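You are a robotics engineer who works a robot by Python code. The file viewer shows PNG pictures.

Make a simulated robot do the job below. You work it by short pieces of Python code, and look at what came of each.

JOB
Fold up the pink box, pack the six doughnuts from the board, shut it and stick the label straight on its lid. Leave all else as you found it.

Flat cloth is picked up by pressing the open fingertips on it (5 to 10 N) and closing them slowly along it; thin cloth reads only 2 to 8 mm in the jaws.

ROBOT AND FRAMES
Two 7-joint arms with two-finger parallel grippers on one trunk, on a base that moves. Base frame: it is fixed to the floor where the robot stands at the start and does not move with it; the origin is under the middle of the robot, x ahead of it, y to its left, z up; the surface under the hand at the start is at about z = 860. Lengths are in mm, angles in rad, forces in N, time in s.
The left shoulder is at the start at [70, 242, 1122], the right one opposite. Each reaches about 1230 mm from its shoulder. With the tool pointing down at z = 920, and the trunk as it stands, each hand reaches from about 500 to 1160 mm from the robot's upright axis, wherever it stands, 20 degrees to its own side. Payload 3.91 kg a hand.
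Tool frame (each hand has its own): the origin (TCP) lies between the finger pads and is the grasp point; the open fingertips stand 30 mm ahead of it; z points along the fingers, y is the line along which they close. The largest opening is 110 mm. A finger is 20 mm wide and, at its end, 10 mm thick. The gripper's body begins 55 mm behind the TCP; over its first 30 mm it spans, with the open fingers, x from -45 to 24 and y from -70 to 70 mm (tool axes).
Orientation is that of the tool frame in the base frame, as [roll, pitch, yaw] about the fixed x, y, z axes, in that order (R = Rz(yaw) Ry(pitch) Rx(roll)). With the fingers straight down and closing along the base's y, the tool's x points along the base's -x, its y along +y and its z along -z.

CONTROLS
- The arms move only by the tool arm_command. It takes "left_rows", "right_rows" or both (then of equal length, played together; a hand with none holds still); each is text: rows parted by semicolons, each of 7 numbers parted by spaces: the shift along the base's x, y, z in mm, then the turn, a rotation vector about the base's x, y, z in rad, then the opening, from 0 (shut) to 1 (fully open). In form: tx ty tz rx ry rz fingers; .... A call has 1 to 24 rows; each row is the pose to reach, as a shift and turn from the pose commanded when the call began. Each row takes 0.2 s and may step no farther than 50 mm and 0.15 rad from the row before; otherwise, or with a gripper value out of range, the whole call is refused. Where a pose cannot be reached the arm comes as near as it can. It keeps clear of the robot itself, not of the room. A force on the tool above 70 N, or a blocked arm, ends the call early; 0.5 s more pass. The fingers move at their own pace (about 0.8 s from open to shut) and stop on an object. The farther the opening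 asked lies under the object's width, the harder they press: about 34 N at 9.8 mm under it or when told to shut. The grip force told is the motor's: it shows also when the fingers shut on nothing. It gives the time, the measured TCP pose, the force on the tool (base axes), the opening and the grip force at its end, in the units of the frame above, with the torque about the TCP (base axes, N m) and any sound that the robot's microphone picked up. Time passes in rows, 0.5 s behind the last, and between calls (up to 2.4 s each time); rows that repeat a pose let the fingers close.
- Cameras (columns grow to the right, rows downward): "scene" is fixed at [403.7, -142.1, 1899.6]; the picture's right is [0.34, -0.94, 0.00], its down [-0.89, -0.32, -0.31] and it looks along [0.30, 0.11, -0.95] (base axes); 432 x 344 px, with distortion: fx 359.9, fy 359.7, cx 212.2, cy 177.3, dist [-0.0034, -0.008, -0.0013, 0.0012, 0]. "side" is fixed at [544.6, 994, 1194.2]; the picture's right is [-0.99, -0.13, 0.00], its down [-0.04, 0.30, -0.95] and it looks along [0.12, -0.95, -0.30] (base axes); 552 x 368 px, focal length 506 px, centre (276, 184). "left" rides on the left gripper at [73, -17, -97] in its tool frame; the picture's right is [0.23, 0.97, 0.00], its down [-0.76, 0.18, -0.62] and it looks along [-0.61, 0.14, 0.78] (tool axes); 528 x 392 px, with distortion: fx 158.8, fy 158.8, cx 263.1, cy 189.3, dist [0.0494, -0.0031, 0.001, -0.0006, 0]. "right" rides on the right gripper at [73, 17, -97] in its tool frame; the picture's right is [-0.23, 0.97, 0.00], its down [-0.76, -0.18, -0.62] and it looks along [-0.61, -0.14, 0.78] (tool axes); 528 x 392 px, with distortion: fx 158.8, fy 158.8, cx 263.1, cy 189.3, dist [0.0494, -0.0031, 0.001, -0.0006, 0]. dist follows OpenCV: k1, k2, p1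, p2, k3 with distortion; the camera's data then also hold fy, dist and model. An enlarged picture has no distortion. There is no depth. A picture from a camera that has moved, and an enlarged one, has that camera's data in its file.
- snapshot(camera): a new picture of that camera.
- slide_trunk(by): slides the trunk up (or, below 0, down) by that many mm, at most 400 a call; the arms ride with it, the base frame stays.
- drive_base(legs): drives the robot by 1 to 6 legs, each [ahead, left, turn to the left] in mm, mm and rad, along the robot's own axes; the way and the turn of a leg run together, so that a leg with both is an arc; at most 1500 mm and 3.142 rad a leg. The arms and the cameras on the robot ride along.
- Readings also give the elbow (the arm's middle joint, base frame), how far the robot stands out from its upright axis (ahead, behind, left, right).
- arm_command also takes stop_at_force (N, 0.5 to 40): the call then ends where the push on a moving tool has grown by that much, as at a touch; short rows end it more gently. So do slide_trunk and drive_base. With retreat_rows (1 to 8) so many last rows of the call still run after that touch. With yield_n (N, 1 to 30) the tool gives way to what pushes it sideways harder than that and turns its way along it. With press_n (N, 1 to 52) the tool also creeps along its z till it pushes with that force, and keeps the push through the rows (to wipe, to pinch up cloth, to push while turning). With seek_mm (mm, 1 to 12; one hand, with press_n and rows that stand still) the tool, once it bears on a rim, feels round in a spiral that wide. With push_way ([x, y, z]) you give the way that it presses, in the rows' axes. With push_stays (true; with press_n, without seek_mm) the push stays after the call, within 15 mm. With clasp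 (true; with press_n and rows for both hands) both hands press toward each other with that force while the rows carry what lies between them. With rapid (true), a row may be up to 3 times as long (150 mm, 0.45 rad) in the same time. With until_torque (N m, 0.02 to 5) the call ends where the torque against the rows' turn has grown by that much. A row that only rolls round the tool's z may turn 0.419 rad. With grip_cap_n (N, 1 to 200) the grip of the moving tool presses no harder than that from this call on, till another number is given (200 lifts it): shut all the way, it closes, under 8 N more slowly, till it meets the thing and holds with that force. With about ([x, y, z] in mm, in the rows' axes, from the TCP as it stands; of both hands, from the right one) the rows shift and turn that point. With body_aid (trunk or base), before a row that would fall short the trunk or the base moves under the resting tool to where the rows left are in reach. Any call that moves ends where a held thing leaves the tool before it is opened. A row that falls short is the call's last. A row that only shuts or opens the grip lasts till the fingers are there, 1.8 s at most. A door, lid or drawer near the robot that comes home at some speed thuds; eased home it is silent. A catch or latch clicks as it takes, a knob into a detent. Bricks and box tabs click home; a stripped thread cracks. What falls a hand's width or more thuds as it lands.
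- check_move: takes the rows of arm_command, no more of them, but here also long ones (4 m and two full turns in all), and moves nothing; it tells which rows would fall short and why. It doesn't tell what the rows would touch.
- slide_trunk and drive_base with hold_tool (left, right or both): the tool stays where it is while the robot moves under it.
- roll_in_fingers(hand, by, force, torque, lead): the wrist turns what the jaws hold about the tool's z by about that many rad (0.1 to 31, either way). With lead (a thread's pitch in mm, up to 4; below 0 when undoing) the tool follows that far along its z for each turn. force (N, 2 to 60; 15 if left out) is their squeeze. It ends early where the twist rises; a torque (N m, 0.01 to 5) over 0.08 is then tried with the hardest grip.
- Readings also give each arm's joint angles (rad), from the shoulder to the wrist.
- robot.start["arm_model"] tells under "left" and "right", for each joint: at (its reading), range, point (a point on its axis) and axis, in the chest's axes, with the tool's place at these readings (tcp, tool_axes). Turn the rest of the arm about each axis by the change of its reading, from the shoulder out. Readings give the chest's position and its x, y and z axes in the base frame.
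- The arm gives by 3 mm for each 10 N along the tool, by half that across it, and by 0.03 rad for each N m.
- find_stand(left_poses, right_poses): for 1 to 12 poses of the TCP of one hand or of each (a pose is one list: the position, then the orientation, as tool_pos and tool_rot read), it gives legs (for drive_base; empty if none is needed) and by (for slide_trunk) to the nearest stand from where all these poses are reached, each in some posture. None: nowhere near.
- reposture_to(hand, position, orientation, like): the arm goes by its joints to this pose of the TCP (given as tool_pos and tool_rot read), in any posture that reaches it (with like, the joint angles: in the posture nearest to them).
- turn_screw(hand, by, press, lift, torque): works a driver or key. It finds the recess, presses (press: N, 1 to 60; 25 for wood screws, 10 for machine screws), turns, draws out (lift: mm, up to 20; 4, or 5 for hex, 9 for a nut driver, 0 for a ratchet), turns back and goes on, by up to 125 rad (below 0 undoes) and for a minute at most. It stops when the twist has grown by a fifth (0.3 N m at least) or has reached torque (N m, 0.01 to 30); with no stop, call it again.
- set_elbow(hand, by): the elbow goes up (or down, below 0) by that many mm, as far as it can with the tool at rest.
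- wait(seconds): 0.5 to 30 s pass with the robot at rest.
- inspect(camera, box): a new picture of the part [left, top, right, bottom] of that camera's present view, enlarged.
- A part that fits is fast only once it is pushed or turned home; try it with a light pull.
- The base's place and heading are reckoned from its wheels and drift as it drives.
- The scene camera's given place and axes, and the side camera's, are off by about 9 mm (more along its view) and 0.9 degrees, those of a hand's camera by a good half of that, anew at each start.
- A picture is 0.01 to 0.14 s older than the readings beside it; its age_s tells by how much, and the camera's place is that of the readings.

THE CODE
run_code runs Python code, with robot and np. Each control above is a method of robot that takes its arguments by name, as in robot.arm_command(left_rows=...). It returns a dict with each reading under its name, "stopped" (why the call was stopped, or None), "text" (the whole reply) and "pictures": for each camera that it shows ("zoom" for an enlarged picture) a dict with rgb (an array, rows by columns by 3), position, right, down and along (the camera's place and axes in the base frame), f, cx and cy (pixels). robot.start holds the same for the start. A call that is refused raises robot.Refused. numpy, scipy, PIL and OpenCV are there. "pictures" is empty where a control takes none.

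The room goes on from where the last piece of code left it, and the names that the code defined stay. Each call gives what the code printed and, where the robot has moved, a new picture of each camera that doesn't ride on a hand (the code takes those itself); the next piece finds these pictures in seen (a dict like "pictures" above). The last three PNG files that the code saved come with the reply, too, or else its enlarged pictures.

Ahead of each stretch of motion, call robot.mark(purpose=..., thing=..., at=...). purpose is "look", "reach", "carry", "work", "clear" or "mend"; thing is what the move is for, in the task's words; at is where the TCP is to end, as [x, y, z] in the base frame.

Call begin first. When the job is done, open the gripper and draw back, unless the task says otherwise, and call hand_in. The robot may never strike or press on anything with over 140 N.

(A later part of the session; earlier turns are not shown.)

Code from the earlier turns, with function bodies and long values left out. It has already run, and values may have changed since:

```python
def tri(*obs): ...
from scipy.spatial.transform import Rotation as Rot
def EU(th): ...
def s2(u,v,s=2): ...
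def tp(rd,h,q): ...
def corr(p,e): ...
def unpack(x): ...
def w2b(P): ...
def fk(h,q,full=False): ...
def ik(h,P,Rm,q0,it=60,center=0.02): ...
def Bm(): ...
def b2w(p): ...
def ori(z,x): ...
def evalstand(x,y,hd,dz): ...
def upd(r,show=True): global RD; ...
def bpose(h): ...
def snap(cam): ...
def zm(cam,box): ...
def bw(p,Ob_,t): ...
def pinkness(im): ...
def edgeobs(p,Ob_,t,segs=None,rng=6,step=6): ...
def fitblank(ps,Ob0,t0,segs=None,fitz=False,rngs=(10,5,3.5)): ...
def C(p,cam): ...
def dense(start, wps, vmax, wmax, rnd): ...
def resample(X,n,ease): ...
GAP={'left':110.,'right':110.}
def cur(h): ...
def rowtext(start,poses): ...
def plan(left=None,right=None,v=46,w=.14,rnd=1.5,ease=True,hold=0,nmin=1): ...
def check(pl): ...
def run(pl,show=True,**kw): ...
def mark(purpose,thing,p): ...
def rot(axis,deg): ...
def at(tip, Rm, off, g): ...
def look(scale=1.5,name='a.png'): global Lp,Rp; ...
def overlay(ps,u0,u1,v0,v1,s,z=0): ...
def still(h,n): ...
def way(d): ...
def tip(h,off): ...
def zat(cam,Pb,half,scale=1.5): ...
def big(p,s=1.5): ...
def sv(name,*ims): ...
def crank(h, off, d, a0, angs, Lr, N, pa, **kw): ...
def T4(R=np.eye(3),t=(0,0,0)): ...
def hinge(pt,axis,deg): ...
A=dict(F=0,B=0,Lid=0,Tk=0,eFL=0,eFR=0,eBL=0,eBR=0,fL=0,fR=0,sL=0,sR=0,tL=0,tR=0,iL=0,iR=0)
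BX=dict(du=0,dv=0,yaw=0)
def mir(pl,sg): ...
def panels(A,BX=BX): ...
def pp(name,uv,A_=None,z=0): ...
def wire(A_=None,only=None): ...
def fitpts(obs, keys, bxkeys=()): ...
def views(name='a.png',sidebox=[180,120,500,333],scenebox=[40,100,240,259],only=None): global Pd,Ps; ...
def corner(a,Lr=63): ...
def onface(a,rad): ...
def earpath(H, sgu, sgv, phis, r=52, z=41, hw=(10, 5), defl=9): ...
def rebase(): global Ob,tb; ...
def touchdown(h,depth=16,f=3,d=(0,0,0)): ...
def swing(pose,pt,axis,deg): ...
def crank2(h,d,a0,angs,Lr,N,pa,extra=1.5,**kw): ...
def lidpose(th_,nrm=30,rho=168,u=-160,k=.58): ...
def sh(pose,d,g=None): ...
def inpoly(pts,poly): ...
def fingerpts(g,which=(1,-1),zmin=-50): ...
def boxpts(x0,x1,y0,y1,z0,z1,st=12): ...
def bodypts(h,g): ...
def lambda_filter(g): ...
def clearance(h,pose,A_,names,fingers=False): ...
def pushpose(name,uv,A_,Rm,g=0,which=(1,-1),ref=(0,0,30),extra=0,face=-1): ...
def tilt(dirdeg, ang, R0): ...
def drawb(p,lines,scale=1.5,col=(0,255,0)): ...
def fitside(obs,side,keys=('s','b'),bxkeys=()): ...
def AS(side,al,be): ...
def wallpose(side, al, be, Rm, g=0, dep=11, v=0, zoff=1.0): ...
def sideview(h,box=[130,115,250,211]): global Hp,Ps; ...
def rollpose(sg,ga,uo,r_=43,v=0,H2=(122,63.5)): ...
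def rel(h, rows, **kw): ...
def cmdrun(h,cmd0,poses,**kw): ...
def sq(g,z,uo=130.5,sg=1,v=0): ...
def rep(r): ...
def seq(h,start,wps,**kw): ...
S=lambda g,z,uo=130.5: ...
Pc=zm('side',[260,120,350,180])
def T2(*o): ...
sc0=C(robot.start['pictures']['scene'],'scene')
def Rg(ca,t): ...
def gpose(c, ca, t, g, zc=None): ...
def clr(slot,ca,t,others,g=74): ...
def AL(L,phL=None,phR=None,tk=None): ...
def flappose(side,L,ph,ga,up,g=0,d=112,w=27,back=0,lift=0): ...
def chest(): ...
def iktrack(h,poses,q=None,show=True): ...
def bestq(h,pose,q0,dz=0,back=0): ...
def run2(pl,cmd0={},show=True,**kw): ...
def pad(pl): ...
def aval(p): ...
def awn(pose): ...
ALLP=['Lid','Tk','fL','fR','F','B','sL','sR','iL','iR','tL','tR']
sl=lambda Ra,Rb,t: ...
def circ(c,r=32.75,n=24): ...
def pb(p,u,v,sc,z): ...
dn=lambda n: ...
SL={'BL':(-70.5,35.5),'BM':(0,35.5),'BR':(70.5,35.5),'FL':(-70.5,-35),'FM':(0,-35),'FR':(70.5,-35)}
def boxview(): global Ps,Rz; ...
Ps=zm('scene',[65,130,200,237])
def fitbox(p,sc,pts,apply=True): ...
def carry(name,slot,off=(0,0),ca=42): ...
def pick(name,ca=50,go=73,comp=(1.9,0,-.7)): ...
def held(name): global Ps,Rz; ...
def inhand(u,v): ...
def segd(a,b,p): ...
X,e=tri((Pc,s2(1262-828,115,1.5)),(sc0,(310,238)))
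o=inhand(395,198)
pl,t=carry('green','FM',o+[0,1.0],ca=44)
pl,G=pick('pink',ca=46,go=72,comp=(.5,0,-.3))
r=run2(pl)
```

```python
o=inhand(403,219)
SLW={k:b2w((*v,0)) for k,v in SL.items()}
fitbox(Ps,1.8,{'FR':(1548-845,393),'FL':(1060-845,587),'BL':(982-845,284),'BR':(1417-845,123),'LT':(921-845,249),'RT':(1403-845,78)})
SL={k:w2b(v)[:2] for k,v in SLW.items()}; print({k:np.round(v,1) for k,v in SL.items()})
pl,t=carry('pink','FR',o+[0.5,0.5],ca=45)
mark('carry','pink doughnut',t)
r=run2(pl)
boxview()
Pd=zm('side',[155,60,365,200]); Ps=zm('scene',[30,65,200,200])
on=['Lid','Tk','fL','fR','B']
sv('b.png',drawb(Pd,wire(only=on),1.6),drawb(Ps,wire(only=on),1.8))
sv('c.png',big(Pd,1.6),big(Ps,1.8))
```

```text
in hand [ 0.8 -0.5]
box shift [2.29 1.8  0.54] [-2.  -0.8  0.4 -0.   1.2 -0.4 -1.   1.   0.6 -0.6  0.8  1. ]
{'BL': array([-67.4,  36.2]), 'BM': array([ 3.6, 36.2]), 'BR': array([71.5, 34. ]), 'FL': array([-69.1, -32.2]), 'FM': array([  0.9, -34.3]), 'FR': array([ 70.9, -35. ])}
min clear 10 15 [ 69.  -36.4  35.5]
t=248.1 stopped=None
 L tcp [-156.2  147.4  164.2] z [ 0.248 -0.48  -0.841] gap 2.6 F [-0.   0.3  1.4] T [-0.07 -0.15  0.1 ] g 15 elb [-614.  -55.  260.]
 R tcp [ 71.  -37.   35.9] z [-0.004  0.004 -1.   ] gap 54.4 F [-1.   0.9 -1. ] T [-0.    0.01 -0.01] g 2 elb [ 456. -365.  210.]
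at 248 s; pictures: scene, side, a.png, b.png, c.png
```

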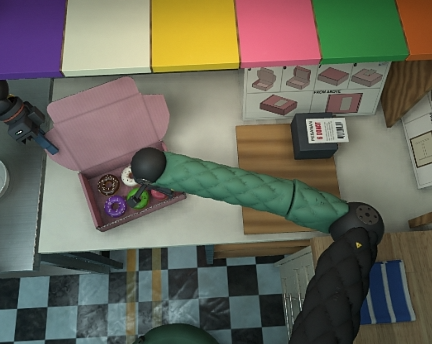

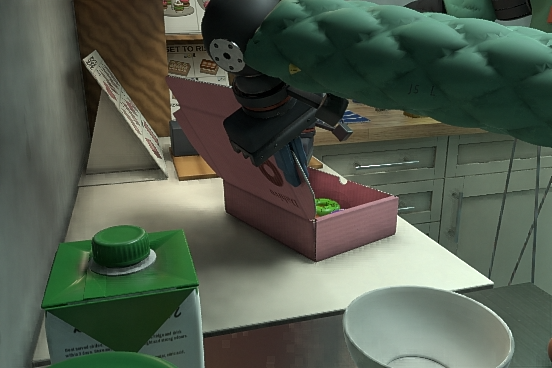

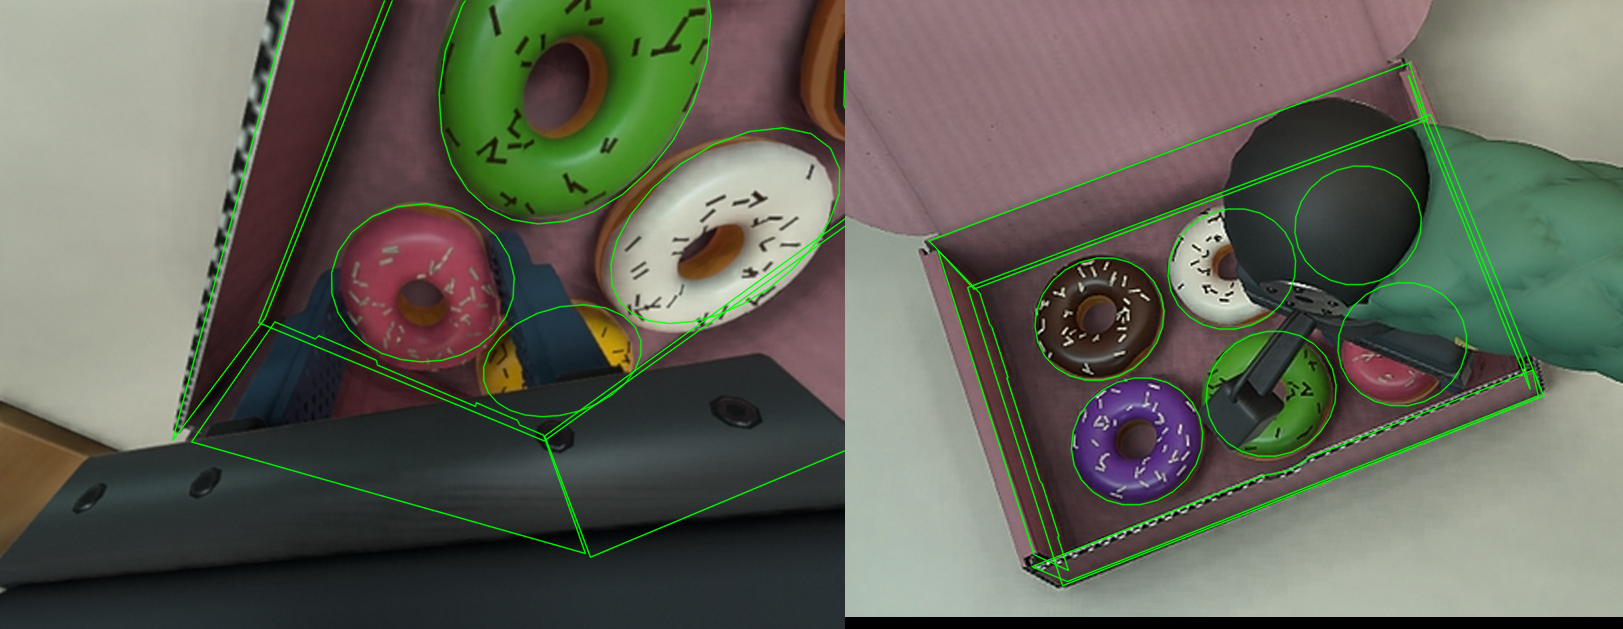

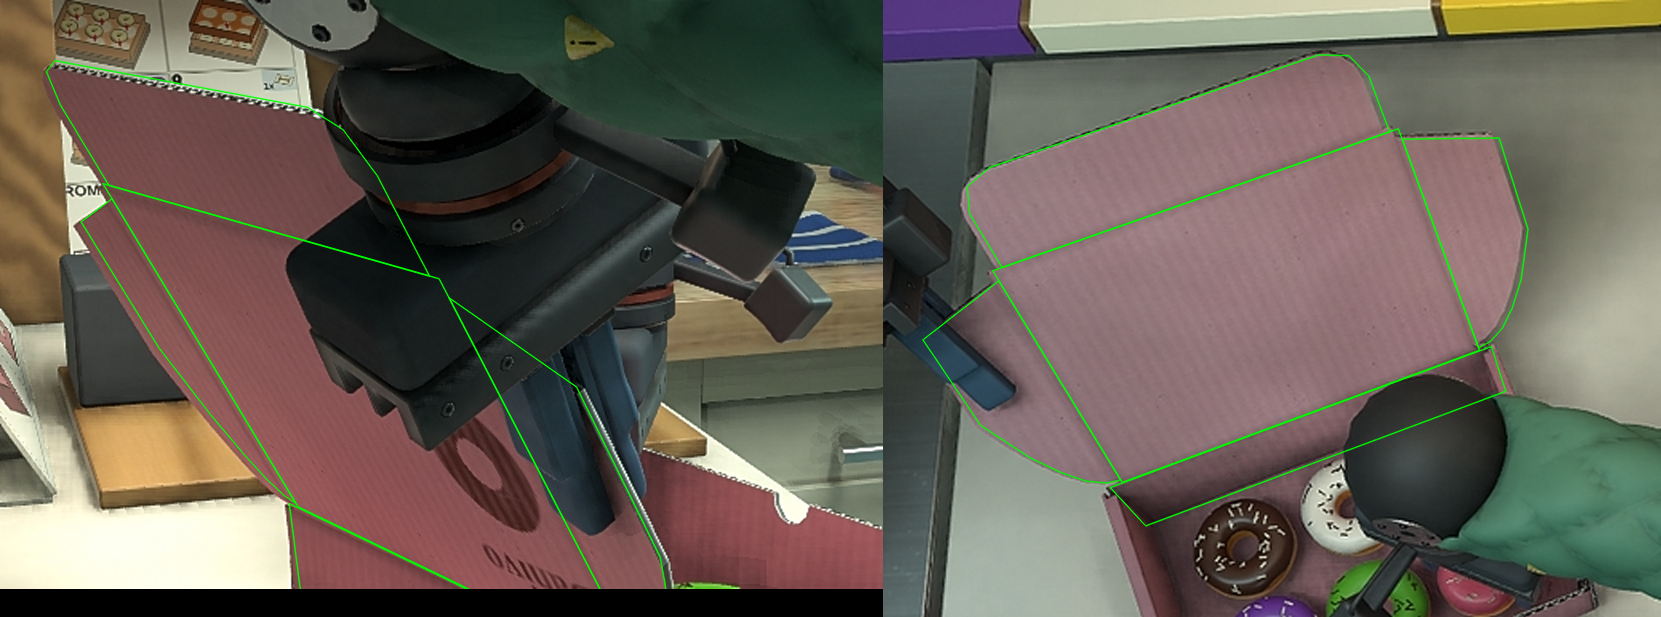

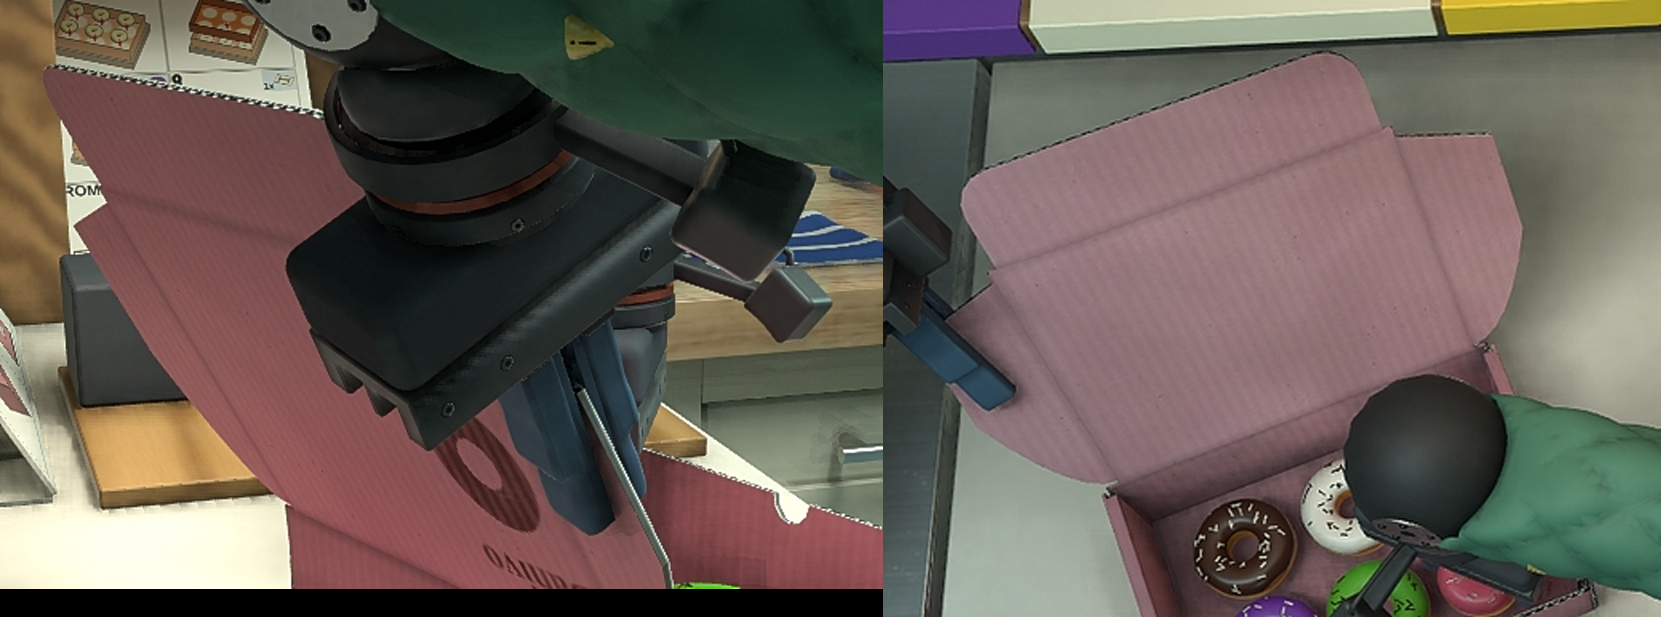

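```python
obs=[(Pd,(77,228),1.6,'fR',(170.6,285.3)),(Pd,(290,505),1.6,'B',(125.5,147)),(Pd,(582,391),1.6,'fL',(-170.6,285.3)),(Pd,(667,557),1.6,'fL',(-170.6,220))]
obs+=[(Ps,(x-883,y),1.8,n,uv) for x,y,n,uv in [(989,271,'Lid',(-117.6,312)),(1392,127,'Lid',(117.6,312)),(1491,133,'fR',(170.6,285.3)),(1523,227,'fR',(170.6,220)),(1115,483,'Lid',(-117.6,147)),(1476,344,'Lid',(117.6,147))]]
A0=dict(A); fitpts(obs,['Lid','fL','fR'],['du','dv','yaw'])
BX['du']*=.6; rebase(); L0=A['Lid']+A['B']-90; print('L0',L0)
def torel(M,pose):
    return M[:3,:3].T@(pose[0]-M[:3,3]),M[:3,:3].T@pose[1]
def fromrel(M,rl,g,lift=0): return (M[:3,:3]@rl[0]+M[:3,3]+[0,0,lift],M[:3,:3]@rl[1],g)
relL=torel(panels(A,BX)['fL'][0],cur('left')); print('left in flap frame',np.round(relL[0],1),np.round(relL[1],3))
DR_,WR_=112,28
FRp=flappose('R',L0,A['fR'],42,True,g=28,d=DR_,w=WR_)
p,R,g=cur('right'); s0=(p,R,70)
rw=[(p+[0,0,78],R,70),(np.array([185,10,145.]),sl(R,FRp[1],.4),40),(FRp[0]+[48,-40,-8],sl(R,FRp[1],.9),28),sh(FRp,(40,0,5)),FRp]
right=[s0]+seq('right',s0,rw,v=36,w=.14,rnd=1.0)
for b in right: print(np.round(b[0]),round(b[2]),clearance('right',b,A,ALLP,True),round(awn(b)))
check({'right':right})
ST=[(L0,A['fR'],A['fL'],42),(-19,6,4,42),(-10,35,33,42),(-5,70,68,42),(-2,99,96,42),(10,99,96,35),(22,99,96,28),(34,99,96,20),(46,99,96,12)]
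def both(L,pr_,pl_,ga):
    a=fromrel(panels(AL(L,pl_,pr_),BX)['fL'][0],relL,0)
    b=flappose('R',L,pr_,ga,True,g=5,d=DR_+(42-ga)*.1,w=WR_+(42-ga)*.1)
    return a,b
PP=[both(*x) for x in ST]
for x,(a,b) in zip(ST,PP):
    A_=AL(x[0],x[2],x[1]); nm=['Lid','Tk','F','B','sL','sR','tL','tR']
    print(x[0],clearance('left',a,A_,nm,True),round(awn(a)),clearance('right',b,A_,nm,True),round(awn(b)))
ql=iktrack('left',[a for a,b in PP]); qr=iktrack('right',right[::4]+[b for a,b in PP])
```

```text
{'Lid': np.float64(-24.3), 'fL': np.float64(-0.6), 'fR': np.float64(-0.4)} {'du': np.float64(-1.88), 'dv': np.float64(0.49), 'yaw': np.float64(0.35)} [-1.1 -1.1 -0.6 -0.  -0.1 -0.7 -0.   0.6 -1.1 -0.4 -0.3 -0.3  0.6  1.1 -0.6 -0.2  1.6  0.3 -0.7  3. ]
L0 -29.31103227930835
left in flap frame [-154.1  265.3   -1.6] [[-0.968  0.053  0.245]
 [-0.245  0.007 -0.969]
 [-0.053 -0.999  0.006]]
[ 72. -38.  36.] 70 {'F': 3, 'sR': 12, 'tR': 6, 'iR': 5} 171
[ 72. -38.  53.] 70 {'F': 4, 'sR': 12, 'tR': 6, 'iR': 5} 156
[ 72. -38.  86.] 70 {'F': 9, 'sR': 16, 'tR': 11, 'iR': 9} 126
[ 79. -35. 113.] 68 {'F': 25, 'sR': 24, 'tR': 21, 'iR': 22} 98
[105. -24. 123.] 61 {'tR': 30} 74
[134. -12. 131.] 53 {} 60
[163.   1. 139.] 46 {} 56
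[185.  15. 146.] 40 {} 54
[192.  37. 151.] 37 {} 56
[198.  58. 157.] 35 {} 59
[204.  80. 162.] 32 {} 64
[210. 101. 167.] 30 {'fR': 20} 69
[211. 127. 174.] 28 {'fR': 13} 72
[201. 152. 181.] 28 {'fR': 8} 72
[177. 156. 180.] 28 {'fR': 12} 75
[166. 156. 178.] 28 {'Lid': 24, 'fR': 12} 76
16 rows: every row is in reach
-29.31103227930835 {'Lid': 20, 'Tk': 16} 53 {'Lid': 21} 76
-19 {'Lid': 19, 'Tk': 16} 28 {'Lid': 20} 49
-10 {'Lid': 19, 'Tk': 15} 30 {'Lid': 20} 27
-5 {'Lid': 18, 'Tk': 12} 61 {'Lid': 19} 51
-2 {'Lid': 17, 'Tk': 8} 69 {'Lid': 17} 95
10 {'Lid': 17, 'Tk': 8} 130 {'Lid': 17} 135
22 {'Lid': 17, 'Tk': 8} 193 {'Lid': 17} 176
34 {'Lid': 17, 'Tk': 8} 254 {'Lid': 17, 'Tk': 25} 213
46 {'Lid': 17, 'Tk': 8} 313 {'Lid': 18, 'Tk': 14} 250
[ 1.43  0.69 -1.51  1.51  2.04 -1.55 -0.52] err 0 0.00 marg 0.45 elb [-620.  -33.  349.] wrist [-201.  239.  324.] a 775
[ 1.46  0.75 -1.53  1.67  1.88 -1.44 -0.37] err 0 0.00 marg 0.57 elb [-647.  -43.  365.] wrist [-201.  184.  349.] a 723
[ 1.51  0.79 -1.57  1.88  1.61 -1.35  0.3 ] err 0 0.00 marg 0.64 elb [-666.  -50.  383.] wrist [-188.   98.  367.] a 647
[ 1.57  0.74 -1.65  1.97  1.41 -1.39  1.07] err 0 0.00 marg 0.54 elb [-643.  -39.  407.] wrist [-150.   40.  369.] a 605
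[ 1.65  0.66 -1.74  1.98  1.36 -1.45  1.64] err 0 0.00 marg 0.54 elb [-604.  -24.  436.] wrist [-110.   17.  367.] a 598
[ 1.63  0.66 -1.77  2.1   1.11 -1.49  1.79] err 0 0.00 marg 0.42 elb [-603.  -23.  428.] wrist [-110.  -45.  345.] a 540
[ 1.6   0.64 -1.81  2.19  0.85 -1.57  1.93] err 0 0.00 marg 0.32 elb [-594.  -20.  411.] wrist [-110. -101.  311.] a 488
[ 1.53  0.61 -1.85  2.25  0.58 -1.7   2.01] err 0 0.00 marg 0.26 elb [-579.  -16.  379.] wrist [-110. -148.  266.] a 443
[ 1.35  0.6  -1.8   2.27  0.23 -1.85  1.96] err 0 0.00 marg 0.15 elb [-577.  -26.  298.] wrist [-110. -186.  212.] a 408
[ 1.38  0.72 -1.7   1.96 -1.8   1.39 -1.34] err 0 0.00 marg 0.56 elb [ 470. -328.  321.] wrist [ 73. -39. 226.] a 609
[ 1.54  0.76 -1.71  1.92 -1.54  1.42 -1.35] err 0 0.00 marg 0.58 elb [ 486. -339.  388.] wrist [118.  -8. 312.] a 654
[ 1.57  0.77 -1.73  1.58 -1.11  1.51 -1.35] err 0 0.00 marg 0.50 elb [ 488. -341.  400.] wrist [256.  95. 321.] a 798
[ 1.55  0.62 -1.75  1.18 -0.73  1.62 -1.21] err 0 0.00 marg 0.39 elb [ 440. -283.  392.] wrist [329. 198. 305.] a 920
[ 1.53  0.55 -1.72  1.12 -0.68  1.6  -1.12] err 0 0.00 marg 0.40 elb [ 410. -254.  383.] wrist [293. 225. 301.] a 934
[ 1.5   0.68 -1.6   1.35 -0.86  1.4  -1.02] err 0 0.00 marg 0.61 elb [ 461. -307.  371.] wrist [292. 162. 328.] a 874
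[ 1.44  0.87 -1.49  1.74 -1.3   1.02 -0.4 ] err 0 0.00 marg 0.78 elb [ 518. -391.  358.] wrist [261.  38. 350.] a 747
[ 1.44  0.91 -1.52  2.01 -2.    0.98  0.61] err 0 0.00 marg 0.50 elb [ 527. -409.  361.] wrist [178. -51. 350.] a 635
[ 1.56  0.8  -1.68  2.09 -2.33  1.26  1.34] err 0 0.00 marg 0.42 elb [ 499. -357.  395.] wrist [ 90. -74. 343.] a 582
[ 1.51  0.85 -1.67  2.17 -2.46  1.24  1.41] err 0 0.00 marg 0.34 elb [ 513. -380.  377.] wrist [  93. -112.  323.] a 548
[ 1.4   0.89 -1.62  2.24 -2.62  1.24  1.46] err 0 0.00 marg 0.24 elb [ 523. -405.  343.] wrist [  97. -147.  297.] a 516
[ 1.25  0.93 -1.52  2.28 -2.76  1.23  1.46] err 0 0.00 marg 0.10 elb [ 529. -435.  295.] wrist [ 101. -176.  269.] a 490
[ 0.98  0.94 -1.31  2.31 -2.86  1.21  1.38] err 8 0.05 marg 0.00 elb [ 523. -476.  220.] wrist [ 106. -201.  236.] a 469
at 248 s; pictures: scene, side
```

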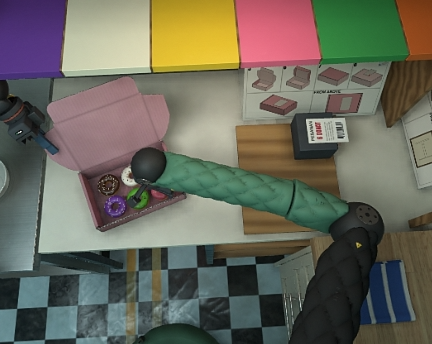

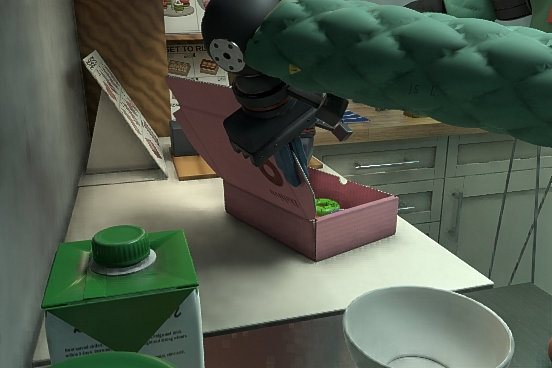

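```python
rw=[(p+[0,0,80],R,70),(np.array([185,10,145.]),sl(R,FRp[1],.4),40),(FRp[0]+[52,-40,-8],sl(R,FRp[1],.9),30),sh(FRp,(46,0,5),30),sh(FRp,(0,0,0),28)]
right=[s0]+seq('right',s0,rw,v=32,w=.14,rnd=1.0)
mark('reach','right flap of the lid',FRp[0])
r=run2({'right':right})
print(np.round(FRp[0],1))
Rz=zm('right',[170,100,370,260]); Ps=zm('scene',[30,65,230,237])
sv('a.png',drawb(Rz,wire(only=['fR','Lid','B','sR']),1.6),drawb(Ps,wire(only=['fR','Lid','fL','Tk']),1.8))
print('R in flap',np.round(torel(panels(A,BX)['fR'][0],cur('right'))[0],1)); print('L in flap',np.round(torel(panels(A,BX)['fL'][0],cur('left'))[0],1))
```

```text
t=252.2 stopped=None
 L tcp [-153.9  147.9  164.3] z [ 0.246 -0.48  -0.842] gap 2.6 F [1.1 0.2 1.8] T [-0.07 -0.11  0.03] g 15 elb [-612.  -51.  258.]
 R tcp [163.  157.8 177.2] z [-0.665 -0.373 -0.647] gap 29.3 F [ 0.  -0.6  0.3] T [0.01 0.01 0.02] g 0 elb [ 397. -272.  273.] 
[165.7 155.5 178.2]
R in flap [163.  281.5  -4. ]
L in flap [-153.9  265.5   -1.7]
at 252 s; pictures: scene, side, a.png
```

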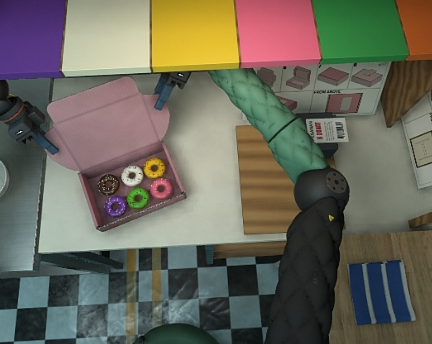

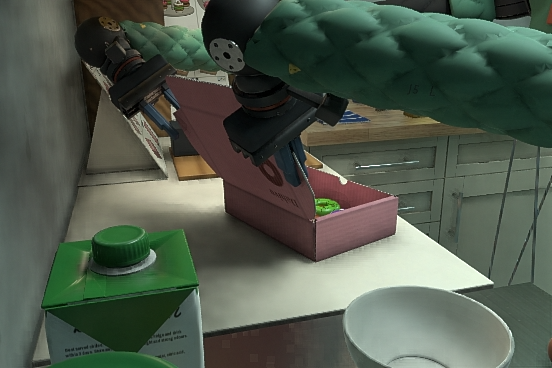

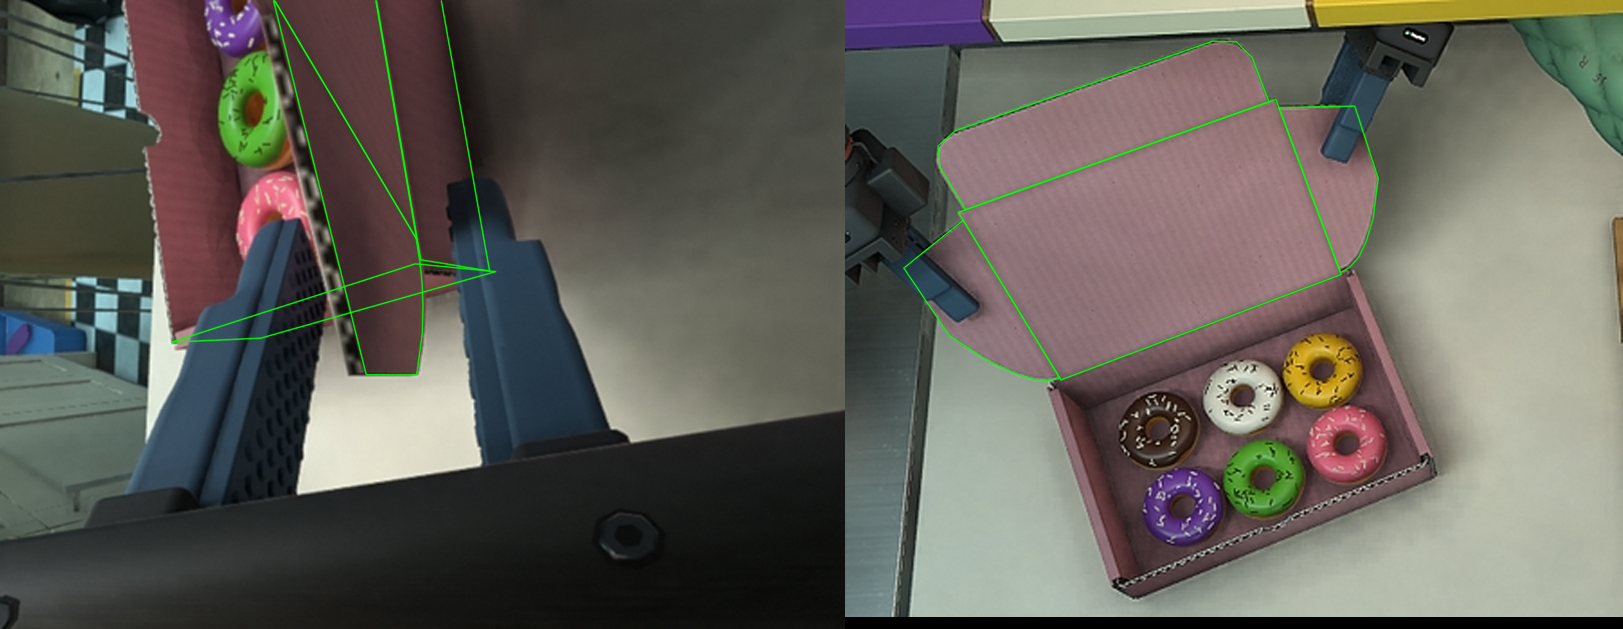

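```python
A['Lid']+=1.1; A['fL']=-3.6; L0=A['Lid']+A['B']-90
relL=torel(panels(A,BX)['fL'][0],cur('left')); print(np.round(relL[0],1),np.round(relL[1],3))
DR_,WR_=112,26.5
def both(L,pr_,pl_,ga,lift=0):
    a=fromrel(panels(AL(L,pl_,pr_),BX)['fL'][0],relL,0,lift)
    b=flappose('R',L,pr_,ga,True,g=5,d=DR_+(42-ga)*.13,w=WR_+(42-ga)*.2,lift=lift)
    return a,b
from scipy.interpolate import PchipInterpolator
K=np.array([(0,L0,A['fR'],A['fL']),(.2,-19,8,5),(.45,-10,36,33),(.72,-5,70,67),(1,-2,99,96)])
f=PchipInterpolator(K[:,0],K[:,1:]); n=20
wts=np.ones(n); wts[0]=wts[-1]=.5; ts=np.cumsum(wts)/wts.sum()
PP=[both(*f(t),42) for t in ts]
a0,b0=both(L0,A['fR'],A['fL'],42)
left=[cur('left')]*3+[a for a,b in PP]
right=[sh(b0,(0,0,0),16),b0,b0]+[b for a,b in PP]
pl={'left':left,'right':right}
check(pl)
mark('work','side flaps of the lid',right[-1][0])
r=run2(pl,grip_cap_n=25)
A.update(AL(-2,96,97))
print(np.round(left[-1][0],1),np.round(right[-1][0],1))
views('a.png',sidebox=[185,40,485,240],scenebox=[30,85,230,244])
look(1.5,'b.png')
```

```text
[-154.   265.4   -2. ] [[-0.969  0.     0.247]
 [-0.247 -0.01  -0.969]
 [ 0.002 -1.     0.01 ]]
23 rows: every row is in reach
t=255.8 stopped=stopped in row 14 (right hand): the held thing left the tool; the commanded pose is now the measured one
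 L tcp [-148.    86.5  181.9] z [ 0.199 -0.029 -0.98 ] gap 2.4 F [ 0.4 -1.3  3.3] T [-0.22  0.13 -0.17] g 20 elb [-659.  -67.  287.]
 R tcp [154.3  82.8 198.8] z [-0.522  0.288 -0.803] gap 6.2 F [ 0.6 -0.1 -0.2] T [-0.02  0.08  0.07] g 2 elb [ 507. -409.  284.] 
[-114.3   57.4  180.9] [110.3  48.2 197.1]
at 256 s; pictures: scene, side, a.png, b.png
```

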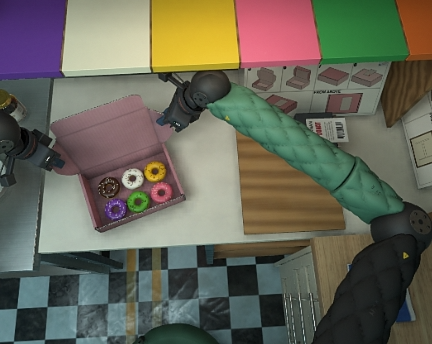

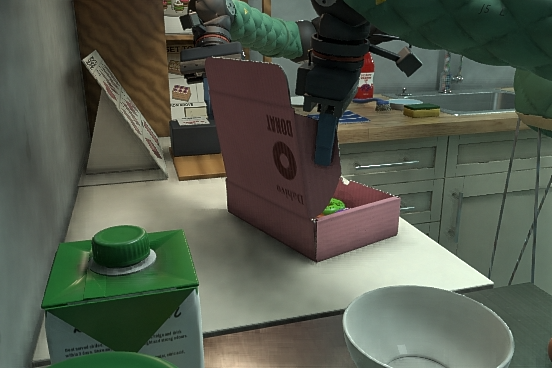

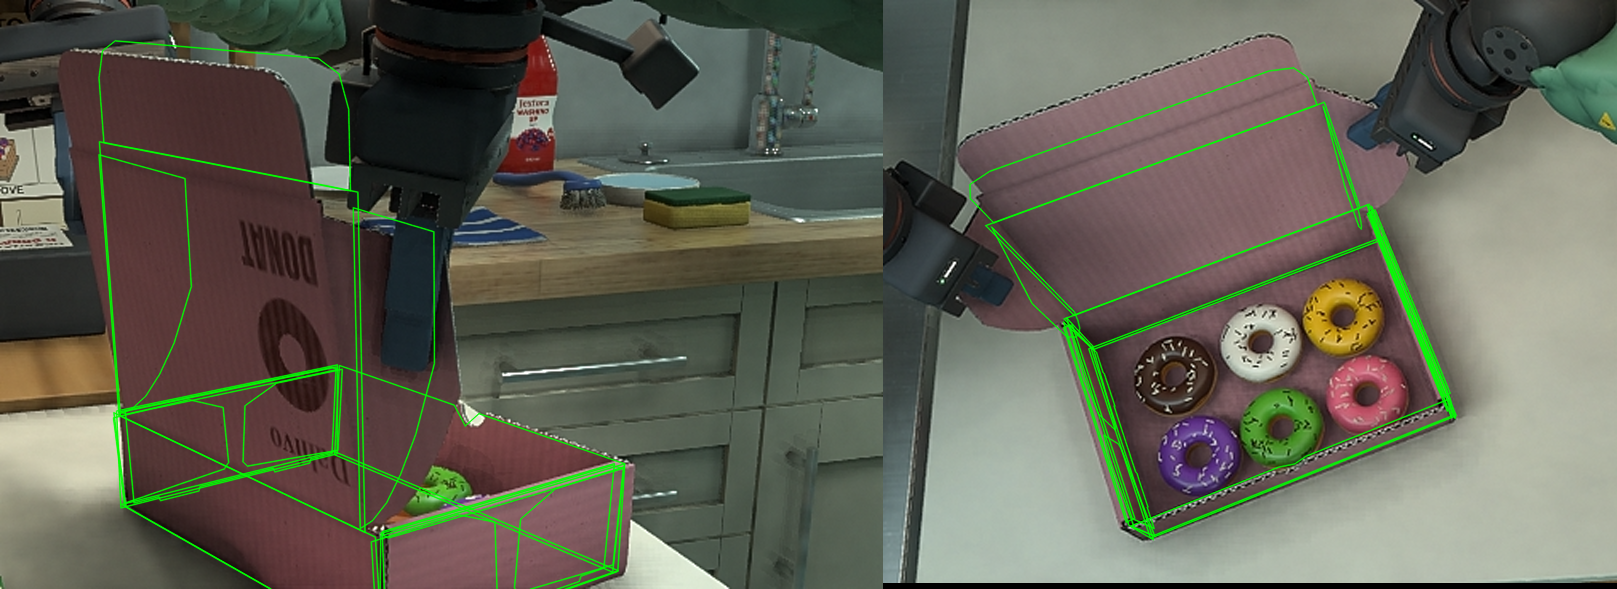

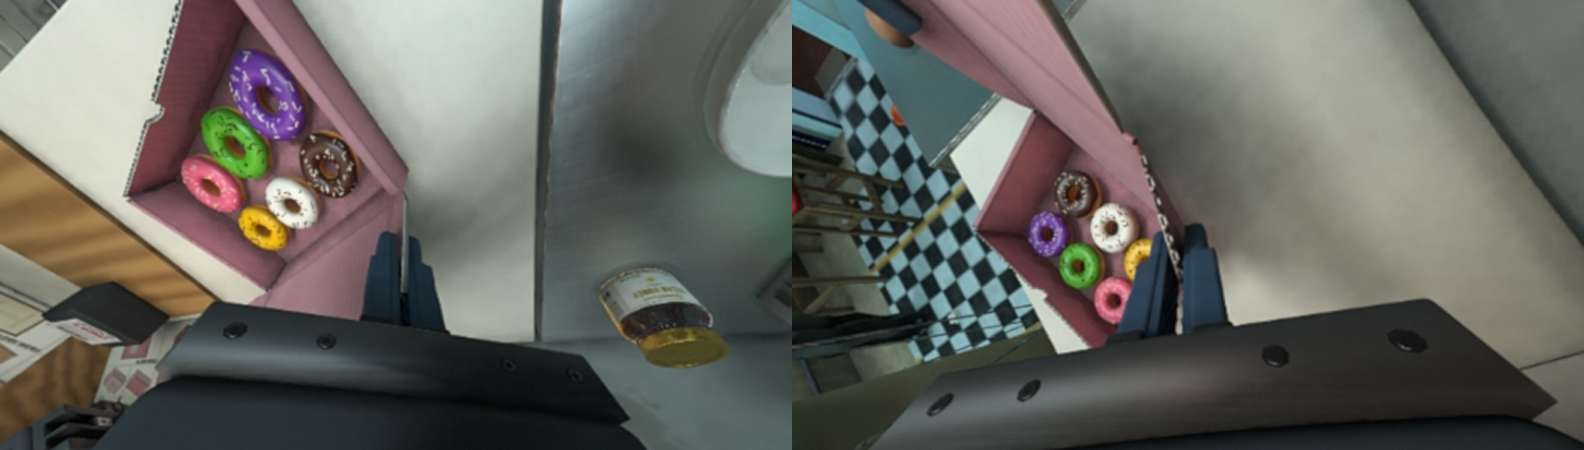

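```python
tt=np.linspace(0,1,201); errs=[np.linalg.norm(Rot.from_matrix(both(*f(t),42)[0][1]@cur('left')[1].T).as_rotvec())+np.linalg.norm(Rot.from_matrix(both(*f(t),42)[1][1]@cur('right')[1].T).as_rotvec()) for t in tt]
t0=tt[np.argmin(errs)]; a0,b0=both(*f(t0),42); print(t0,f(t0),min(errs),np.round(a0[0]-cur('left')[0],1),np.round(b0[0]-cur('right')[0],1))
K=np.array([(0,L0,-.4,-3.6),(.2,-19,8,5),(.45,-10,36,33),(.72,-5,69,67),(1,-2,96,96)]); f=PchipInterpolator(K[:,0],K[:,1:])
n=13; wts=np.ones(n); wts[0]=wts[-1]=.5; ts=t0+(1-t0)*np.cumsum(wts)/wts.sum()
PP=[both(*f(t),42) for t in ts]
GAP['right']=5; GAP['left']=0
left=[a for a,b in PP]; right=[sh(b,(0,0,0),0) for a,b in PP]
r=run2({'left':left,'right':right},grip_cap_n=15)
A.update(AL(-2,96,96))
print(np.round(left[-1][0],1),np.round(right[-1][0],1))
views('a.png',sidebox=[185,40,485,240],scenebox=[30,85,230,244])
look(1.5,'b.png')
```

```text
0.47000000000000003 [-9.519 38.407 35.407] 0.015766582339869002 [ 0.4  2.1 -0.4] [-0.2  0.3 -0.3]
t=258.9 stopped=None
 L tcp [-113.7   57.5  182.2] z [-0.023  0.217 -0.976] gap 2.7 F [2.  1.  1.7] T [-0.2   0.08 -0.2 ] g 13 elb [-598.  -43.  272.]
 R tcp [113.1  46.1 198.8] z [ 0.071  0.645 -0.761] gap 2.8 F [-1.2  0.2  2.5] T [0.27 0.14 0.18] g 14 elb [ 489. -383.  265.] 
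[-114.3   57.4  180.9] [112.7  47.9 197.1]
at 259 s; pictures: scene, side, a.png, b.png
```

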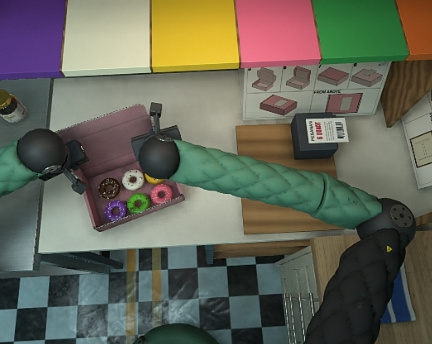

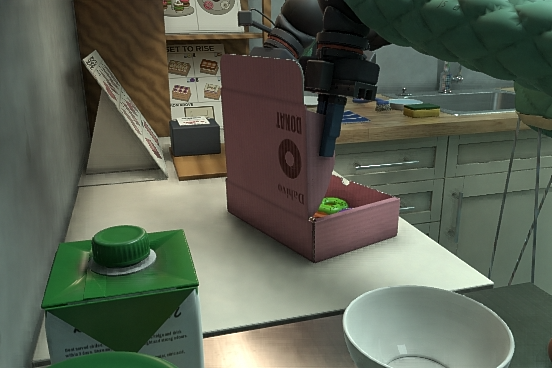

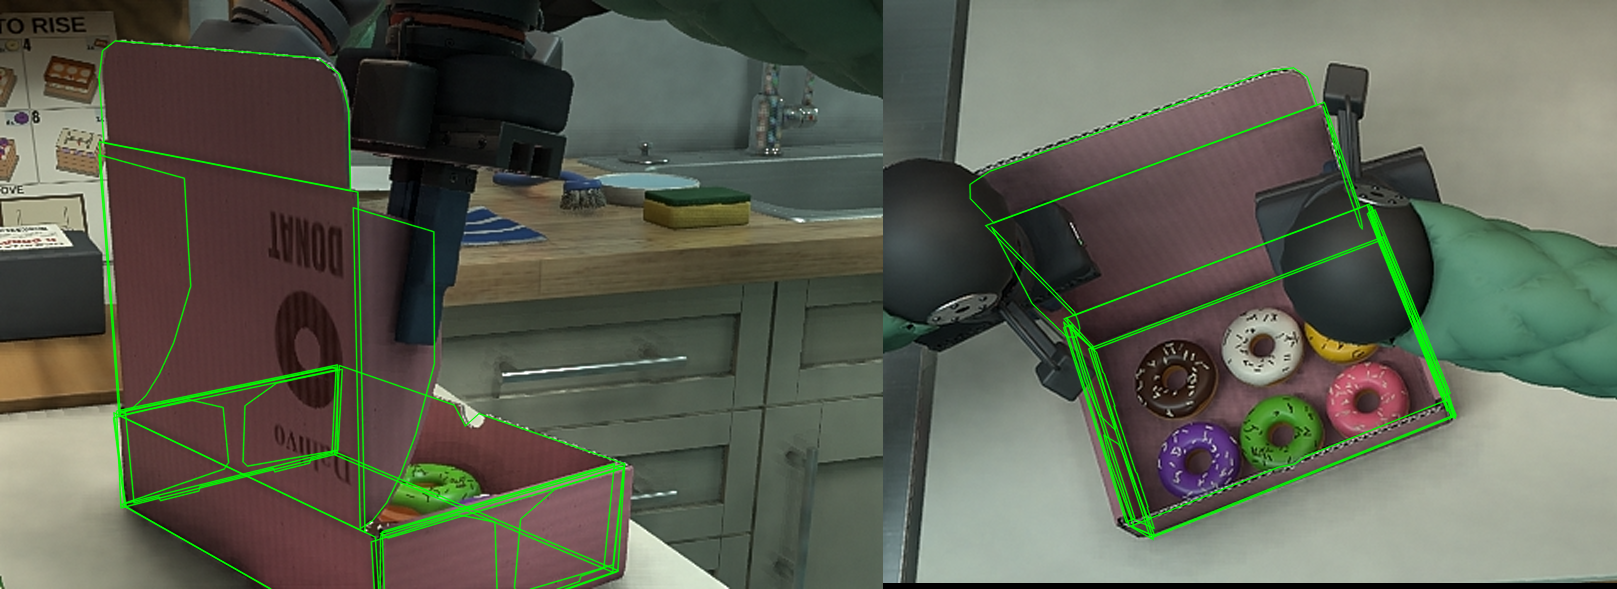

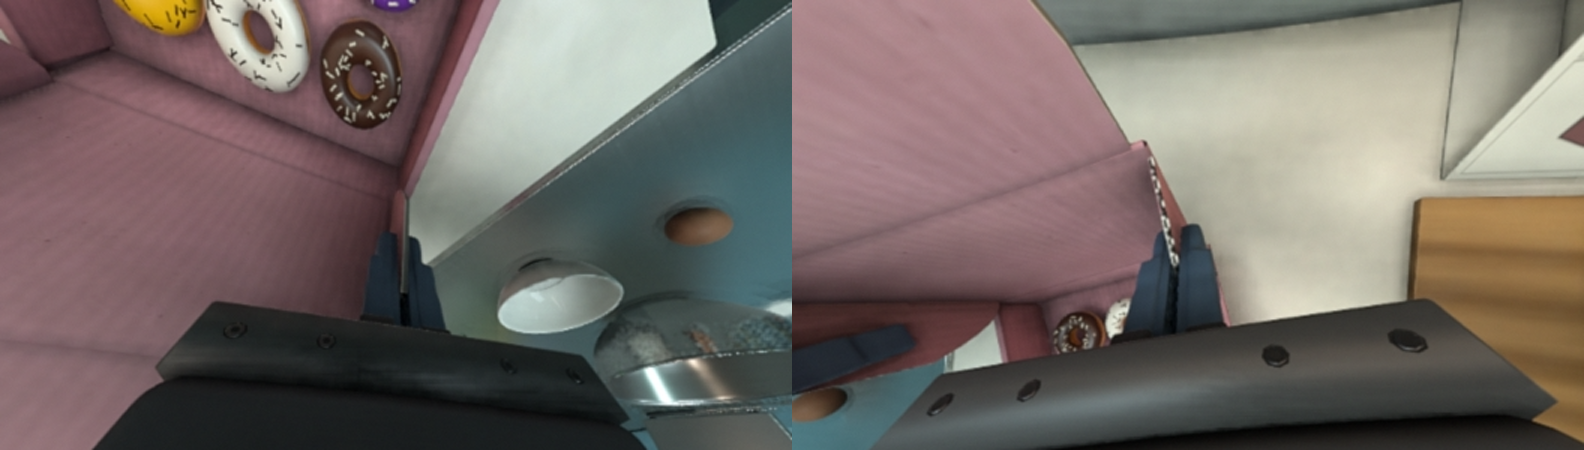

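```python
def both2(L,lift=0):
    ga=42-(L+2)/48*37
    a,b=both(L,96.5,96,ga,lift)
    sgn=np.sign(-b[1][0,1]); b=sh(b,sgn*b[1][:,1]*4.3,12)
    return a,b
n=14; wts=np.ones(n); wts[0]=wts[-1]=.5; Ls=-2+48*np.cumsum(wts)/wts.sum()
PP=[both2(L) for L in Ls]
left=[cur('left')]+[a for a,b in PP]; right=[sh(cur('right'),(0,0,0),12)]+[b for a,b in PP]
for L,(a,b) in list(zip(Ls,PP))[::3]+[(Ls[-1],PP[-1])]:
    A_=AL(L,96,96); nm=['Lid','Tk','F','B','sL','sR','tL','tR']
    print(round(L),np.round(a[0]),clearance('left',a,A_,nm,True),np.round(b[0]),clearance('right',b,A_,nm,True))
pl={'left':left,'right':right}
rc=check(pl)
if 'every row' in rc['text']:
    mark('work','lid of the pink box',right[-1][0])
    r=run2(pl)
    A.update(AL(46,96,96))
    print(np.round(left[-1][0],1),np.round(right[-1][0],1))
    views('a.png',sidebox=[205,80,475,260],scenebox=[45,110,215,245])
    look(1.5,'b.png')
```

```text
0 [-114.   54.  180.] {'Lid': 17, 'Tk': 7} [108.  44. 196.] {'Lid': 15}
11 [-114.   31.  171.] {'Lid': 17, 'Tk': 7} [108.  20. 189.] {'Lid': 16}
22 [-114.   11.  157.] {'Lid': 17, 'Tk': 7} [109.  -2. 177.] {'Lid': 17}
33 [-114.   -6.  141.] {'Lid': 17, 'Tk': 7} [109. -22. 161.] {'Lid': 18, 'Tk': 21}
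44 [-114.  -19.  121.] {'Lid': 17, 'Tk': 7} [109. -39. 141.] {'Lid': 20, 'Tk': 10}
46 [-114.  -21.  117.] {'Lid': 17, 'Tk': 7, 'tL': 30} [109. -41. 137.] {'Lid': 20, 'Tk': 8}
15 rows: every row is in reach
t=263.0 stopped=None
 L tcp [-115.1  -21.6  117.1] z [-0.015  0.869 -0.495] gap 2.7 F [-2.2 -1.1  3.6] T [-0.1   0.09  0.11] g 14 elb [-593.  -55.  237.]
 R tcp [109.1 -40.2 137.4] z [ 0.01   0.776 -0.631] gap 12.0 F [ 1.6 -0.7 -1.3] T [-0.03 -0.05 -0.04] g 1 elb [ 518. -472.  218.] 
[-114.3  -20.9  117.4] [109.2 -40.9 137.4]
at 263 s; pictures: scene, side, a.png, b.png
```

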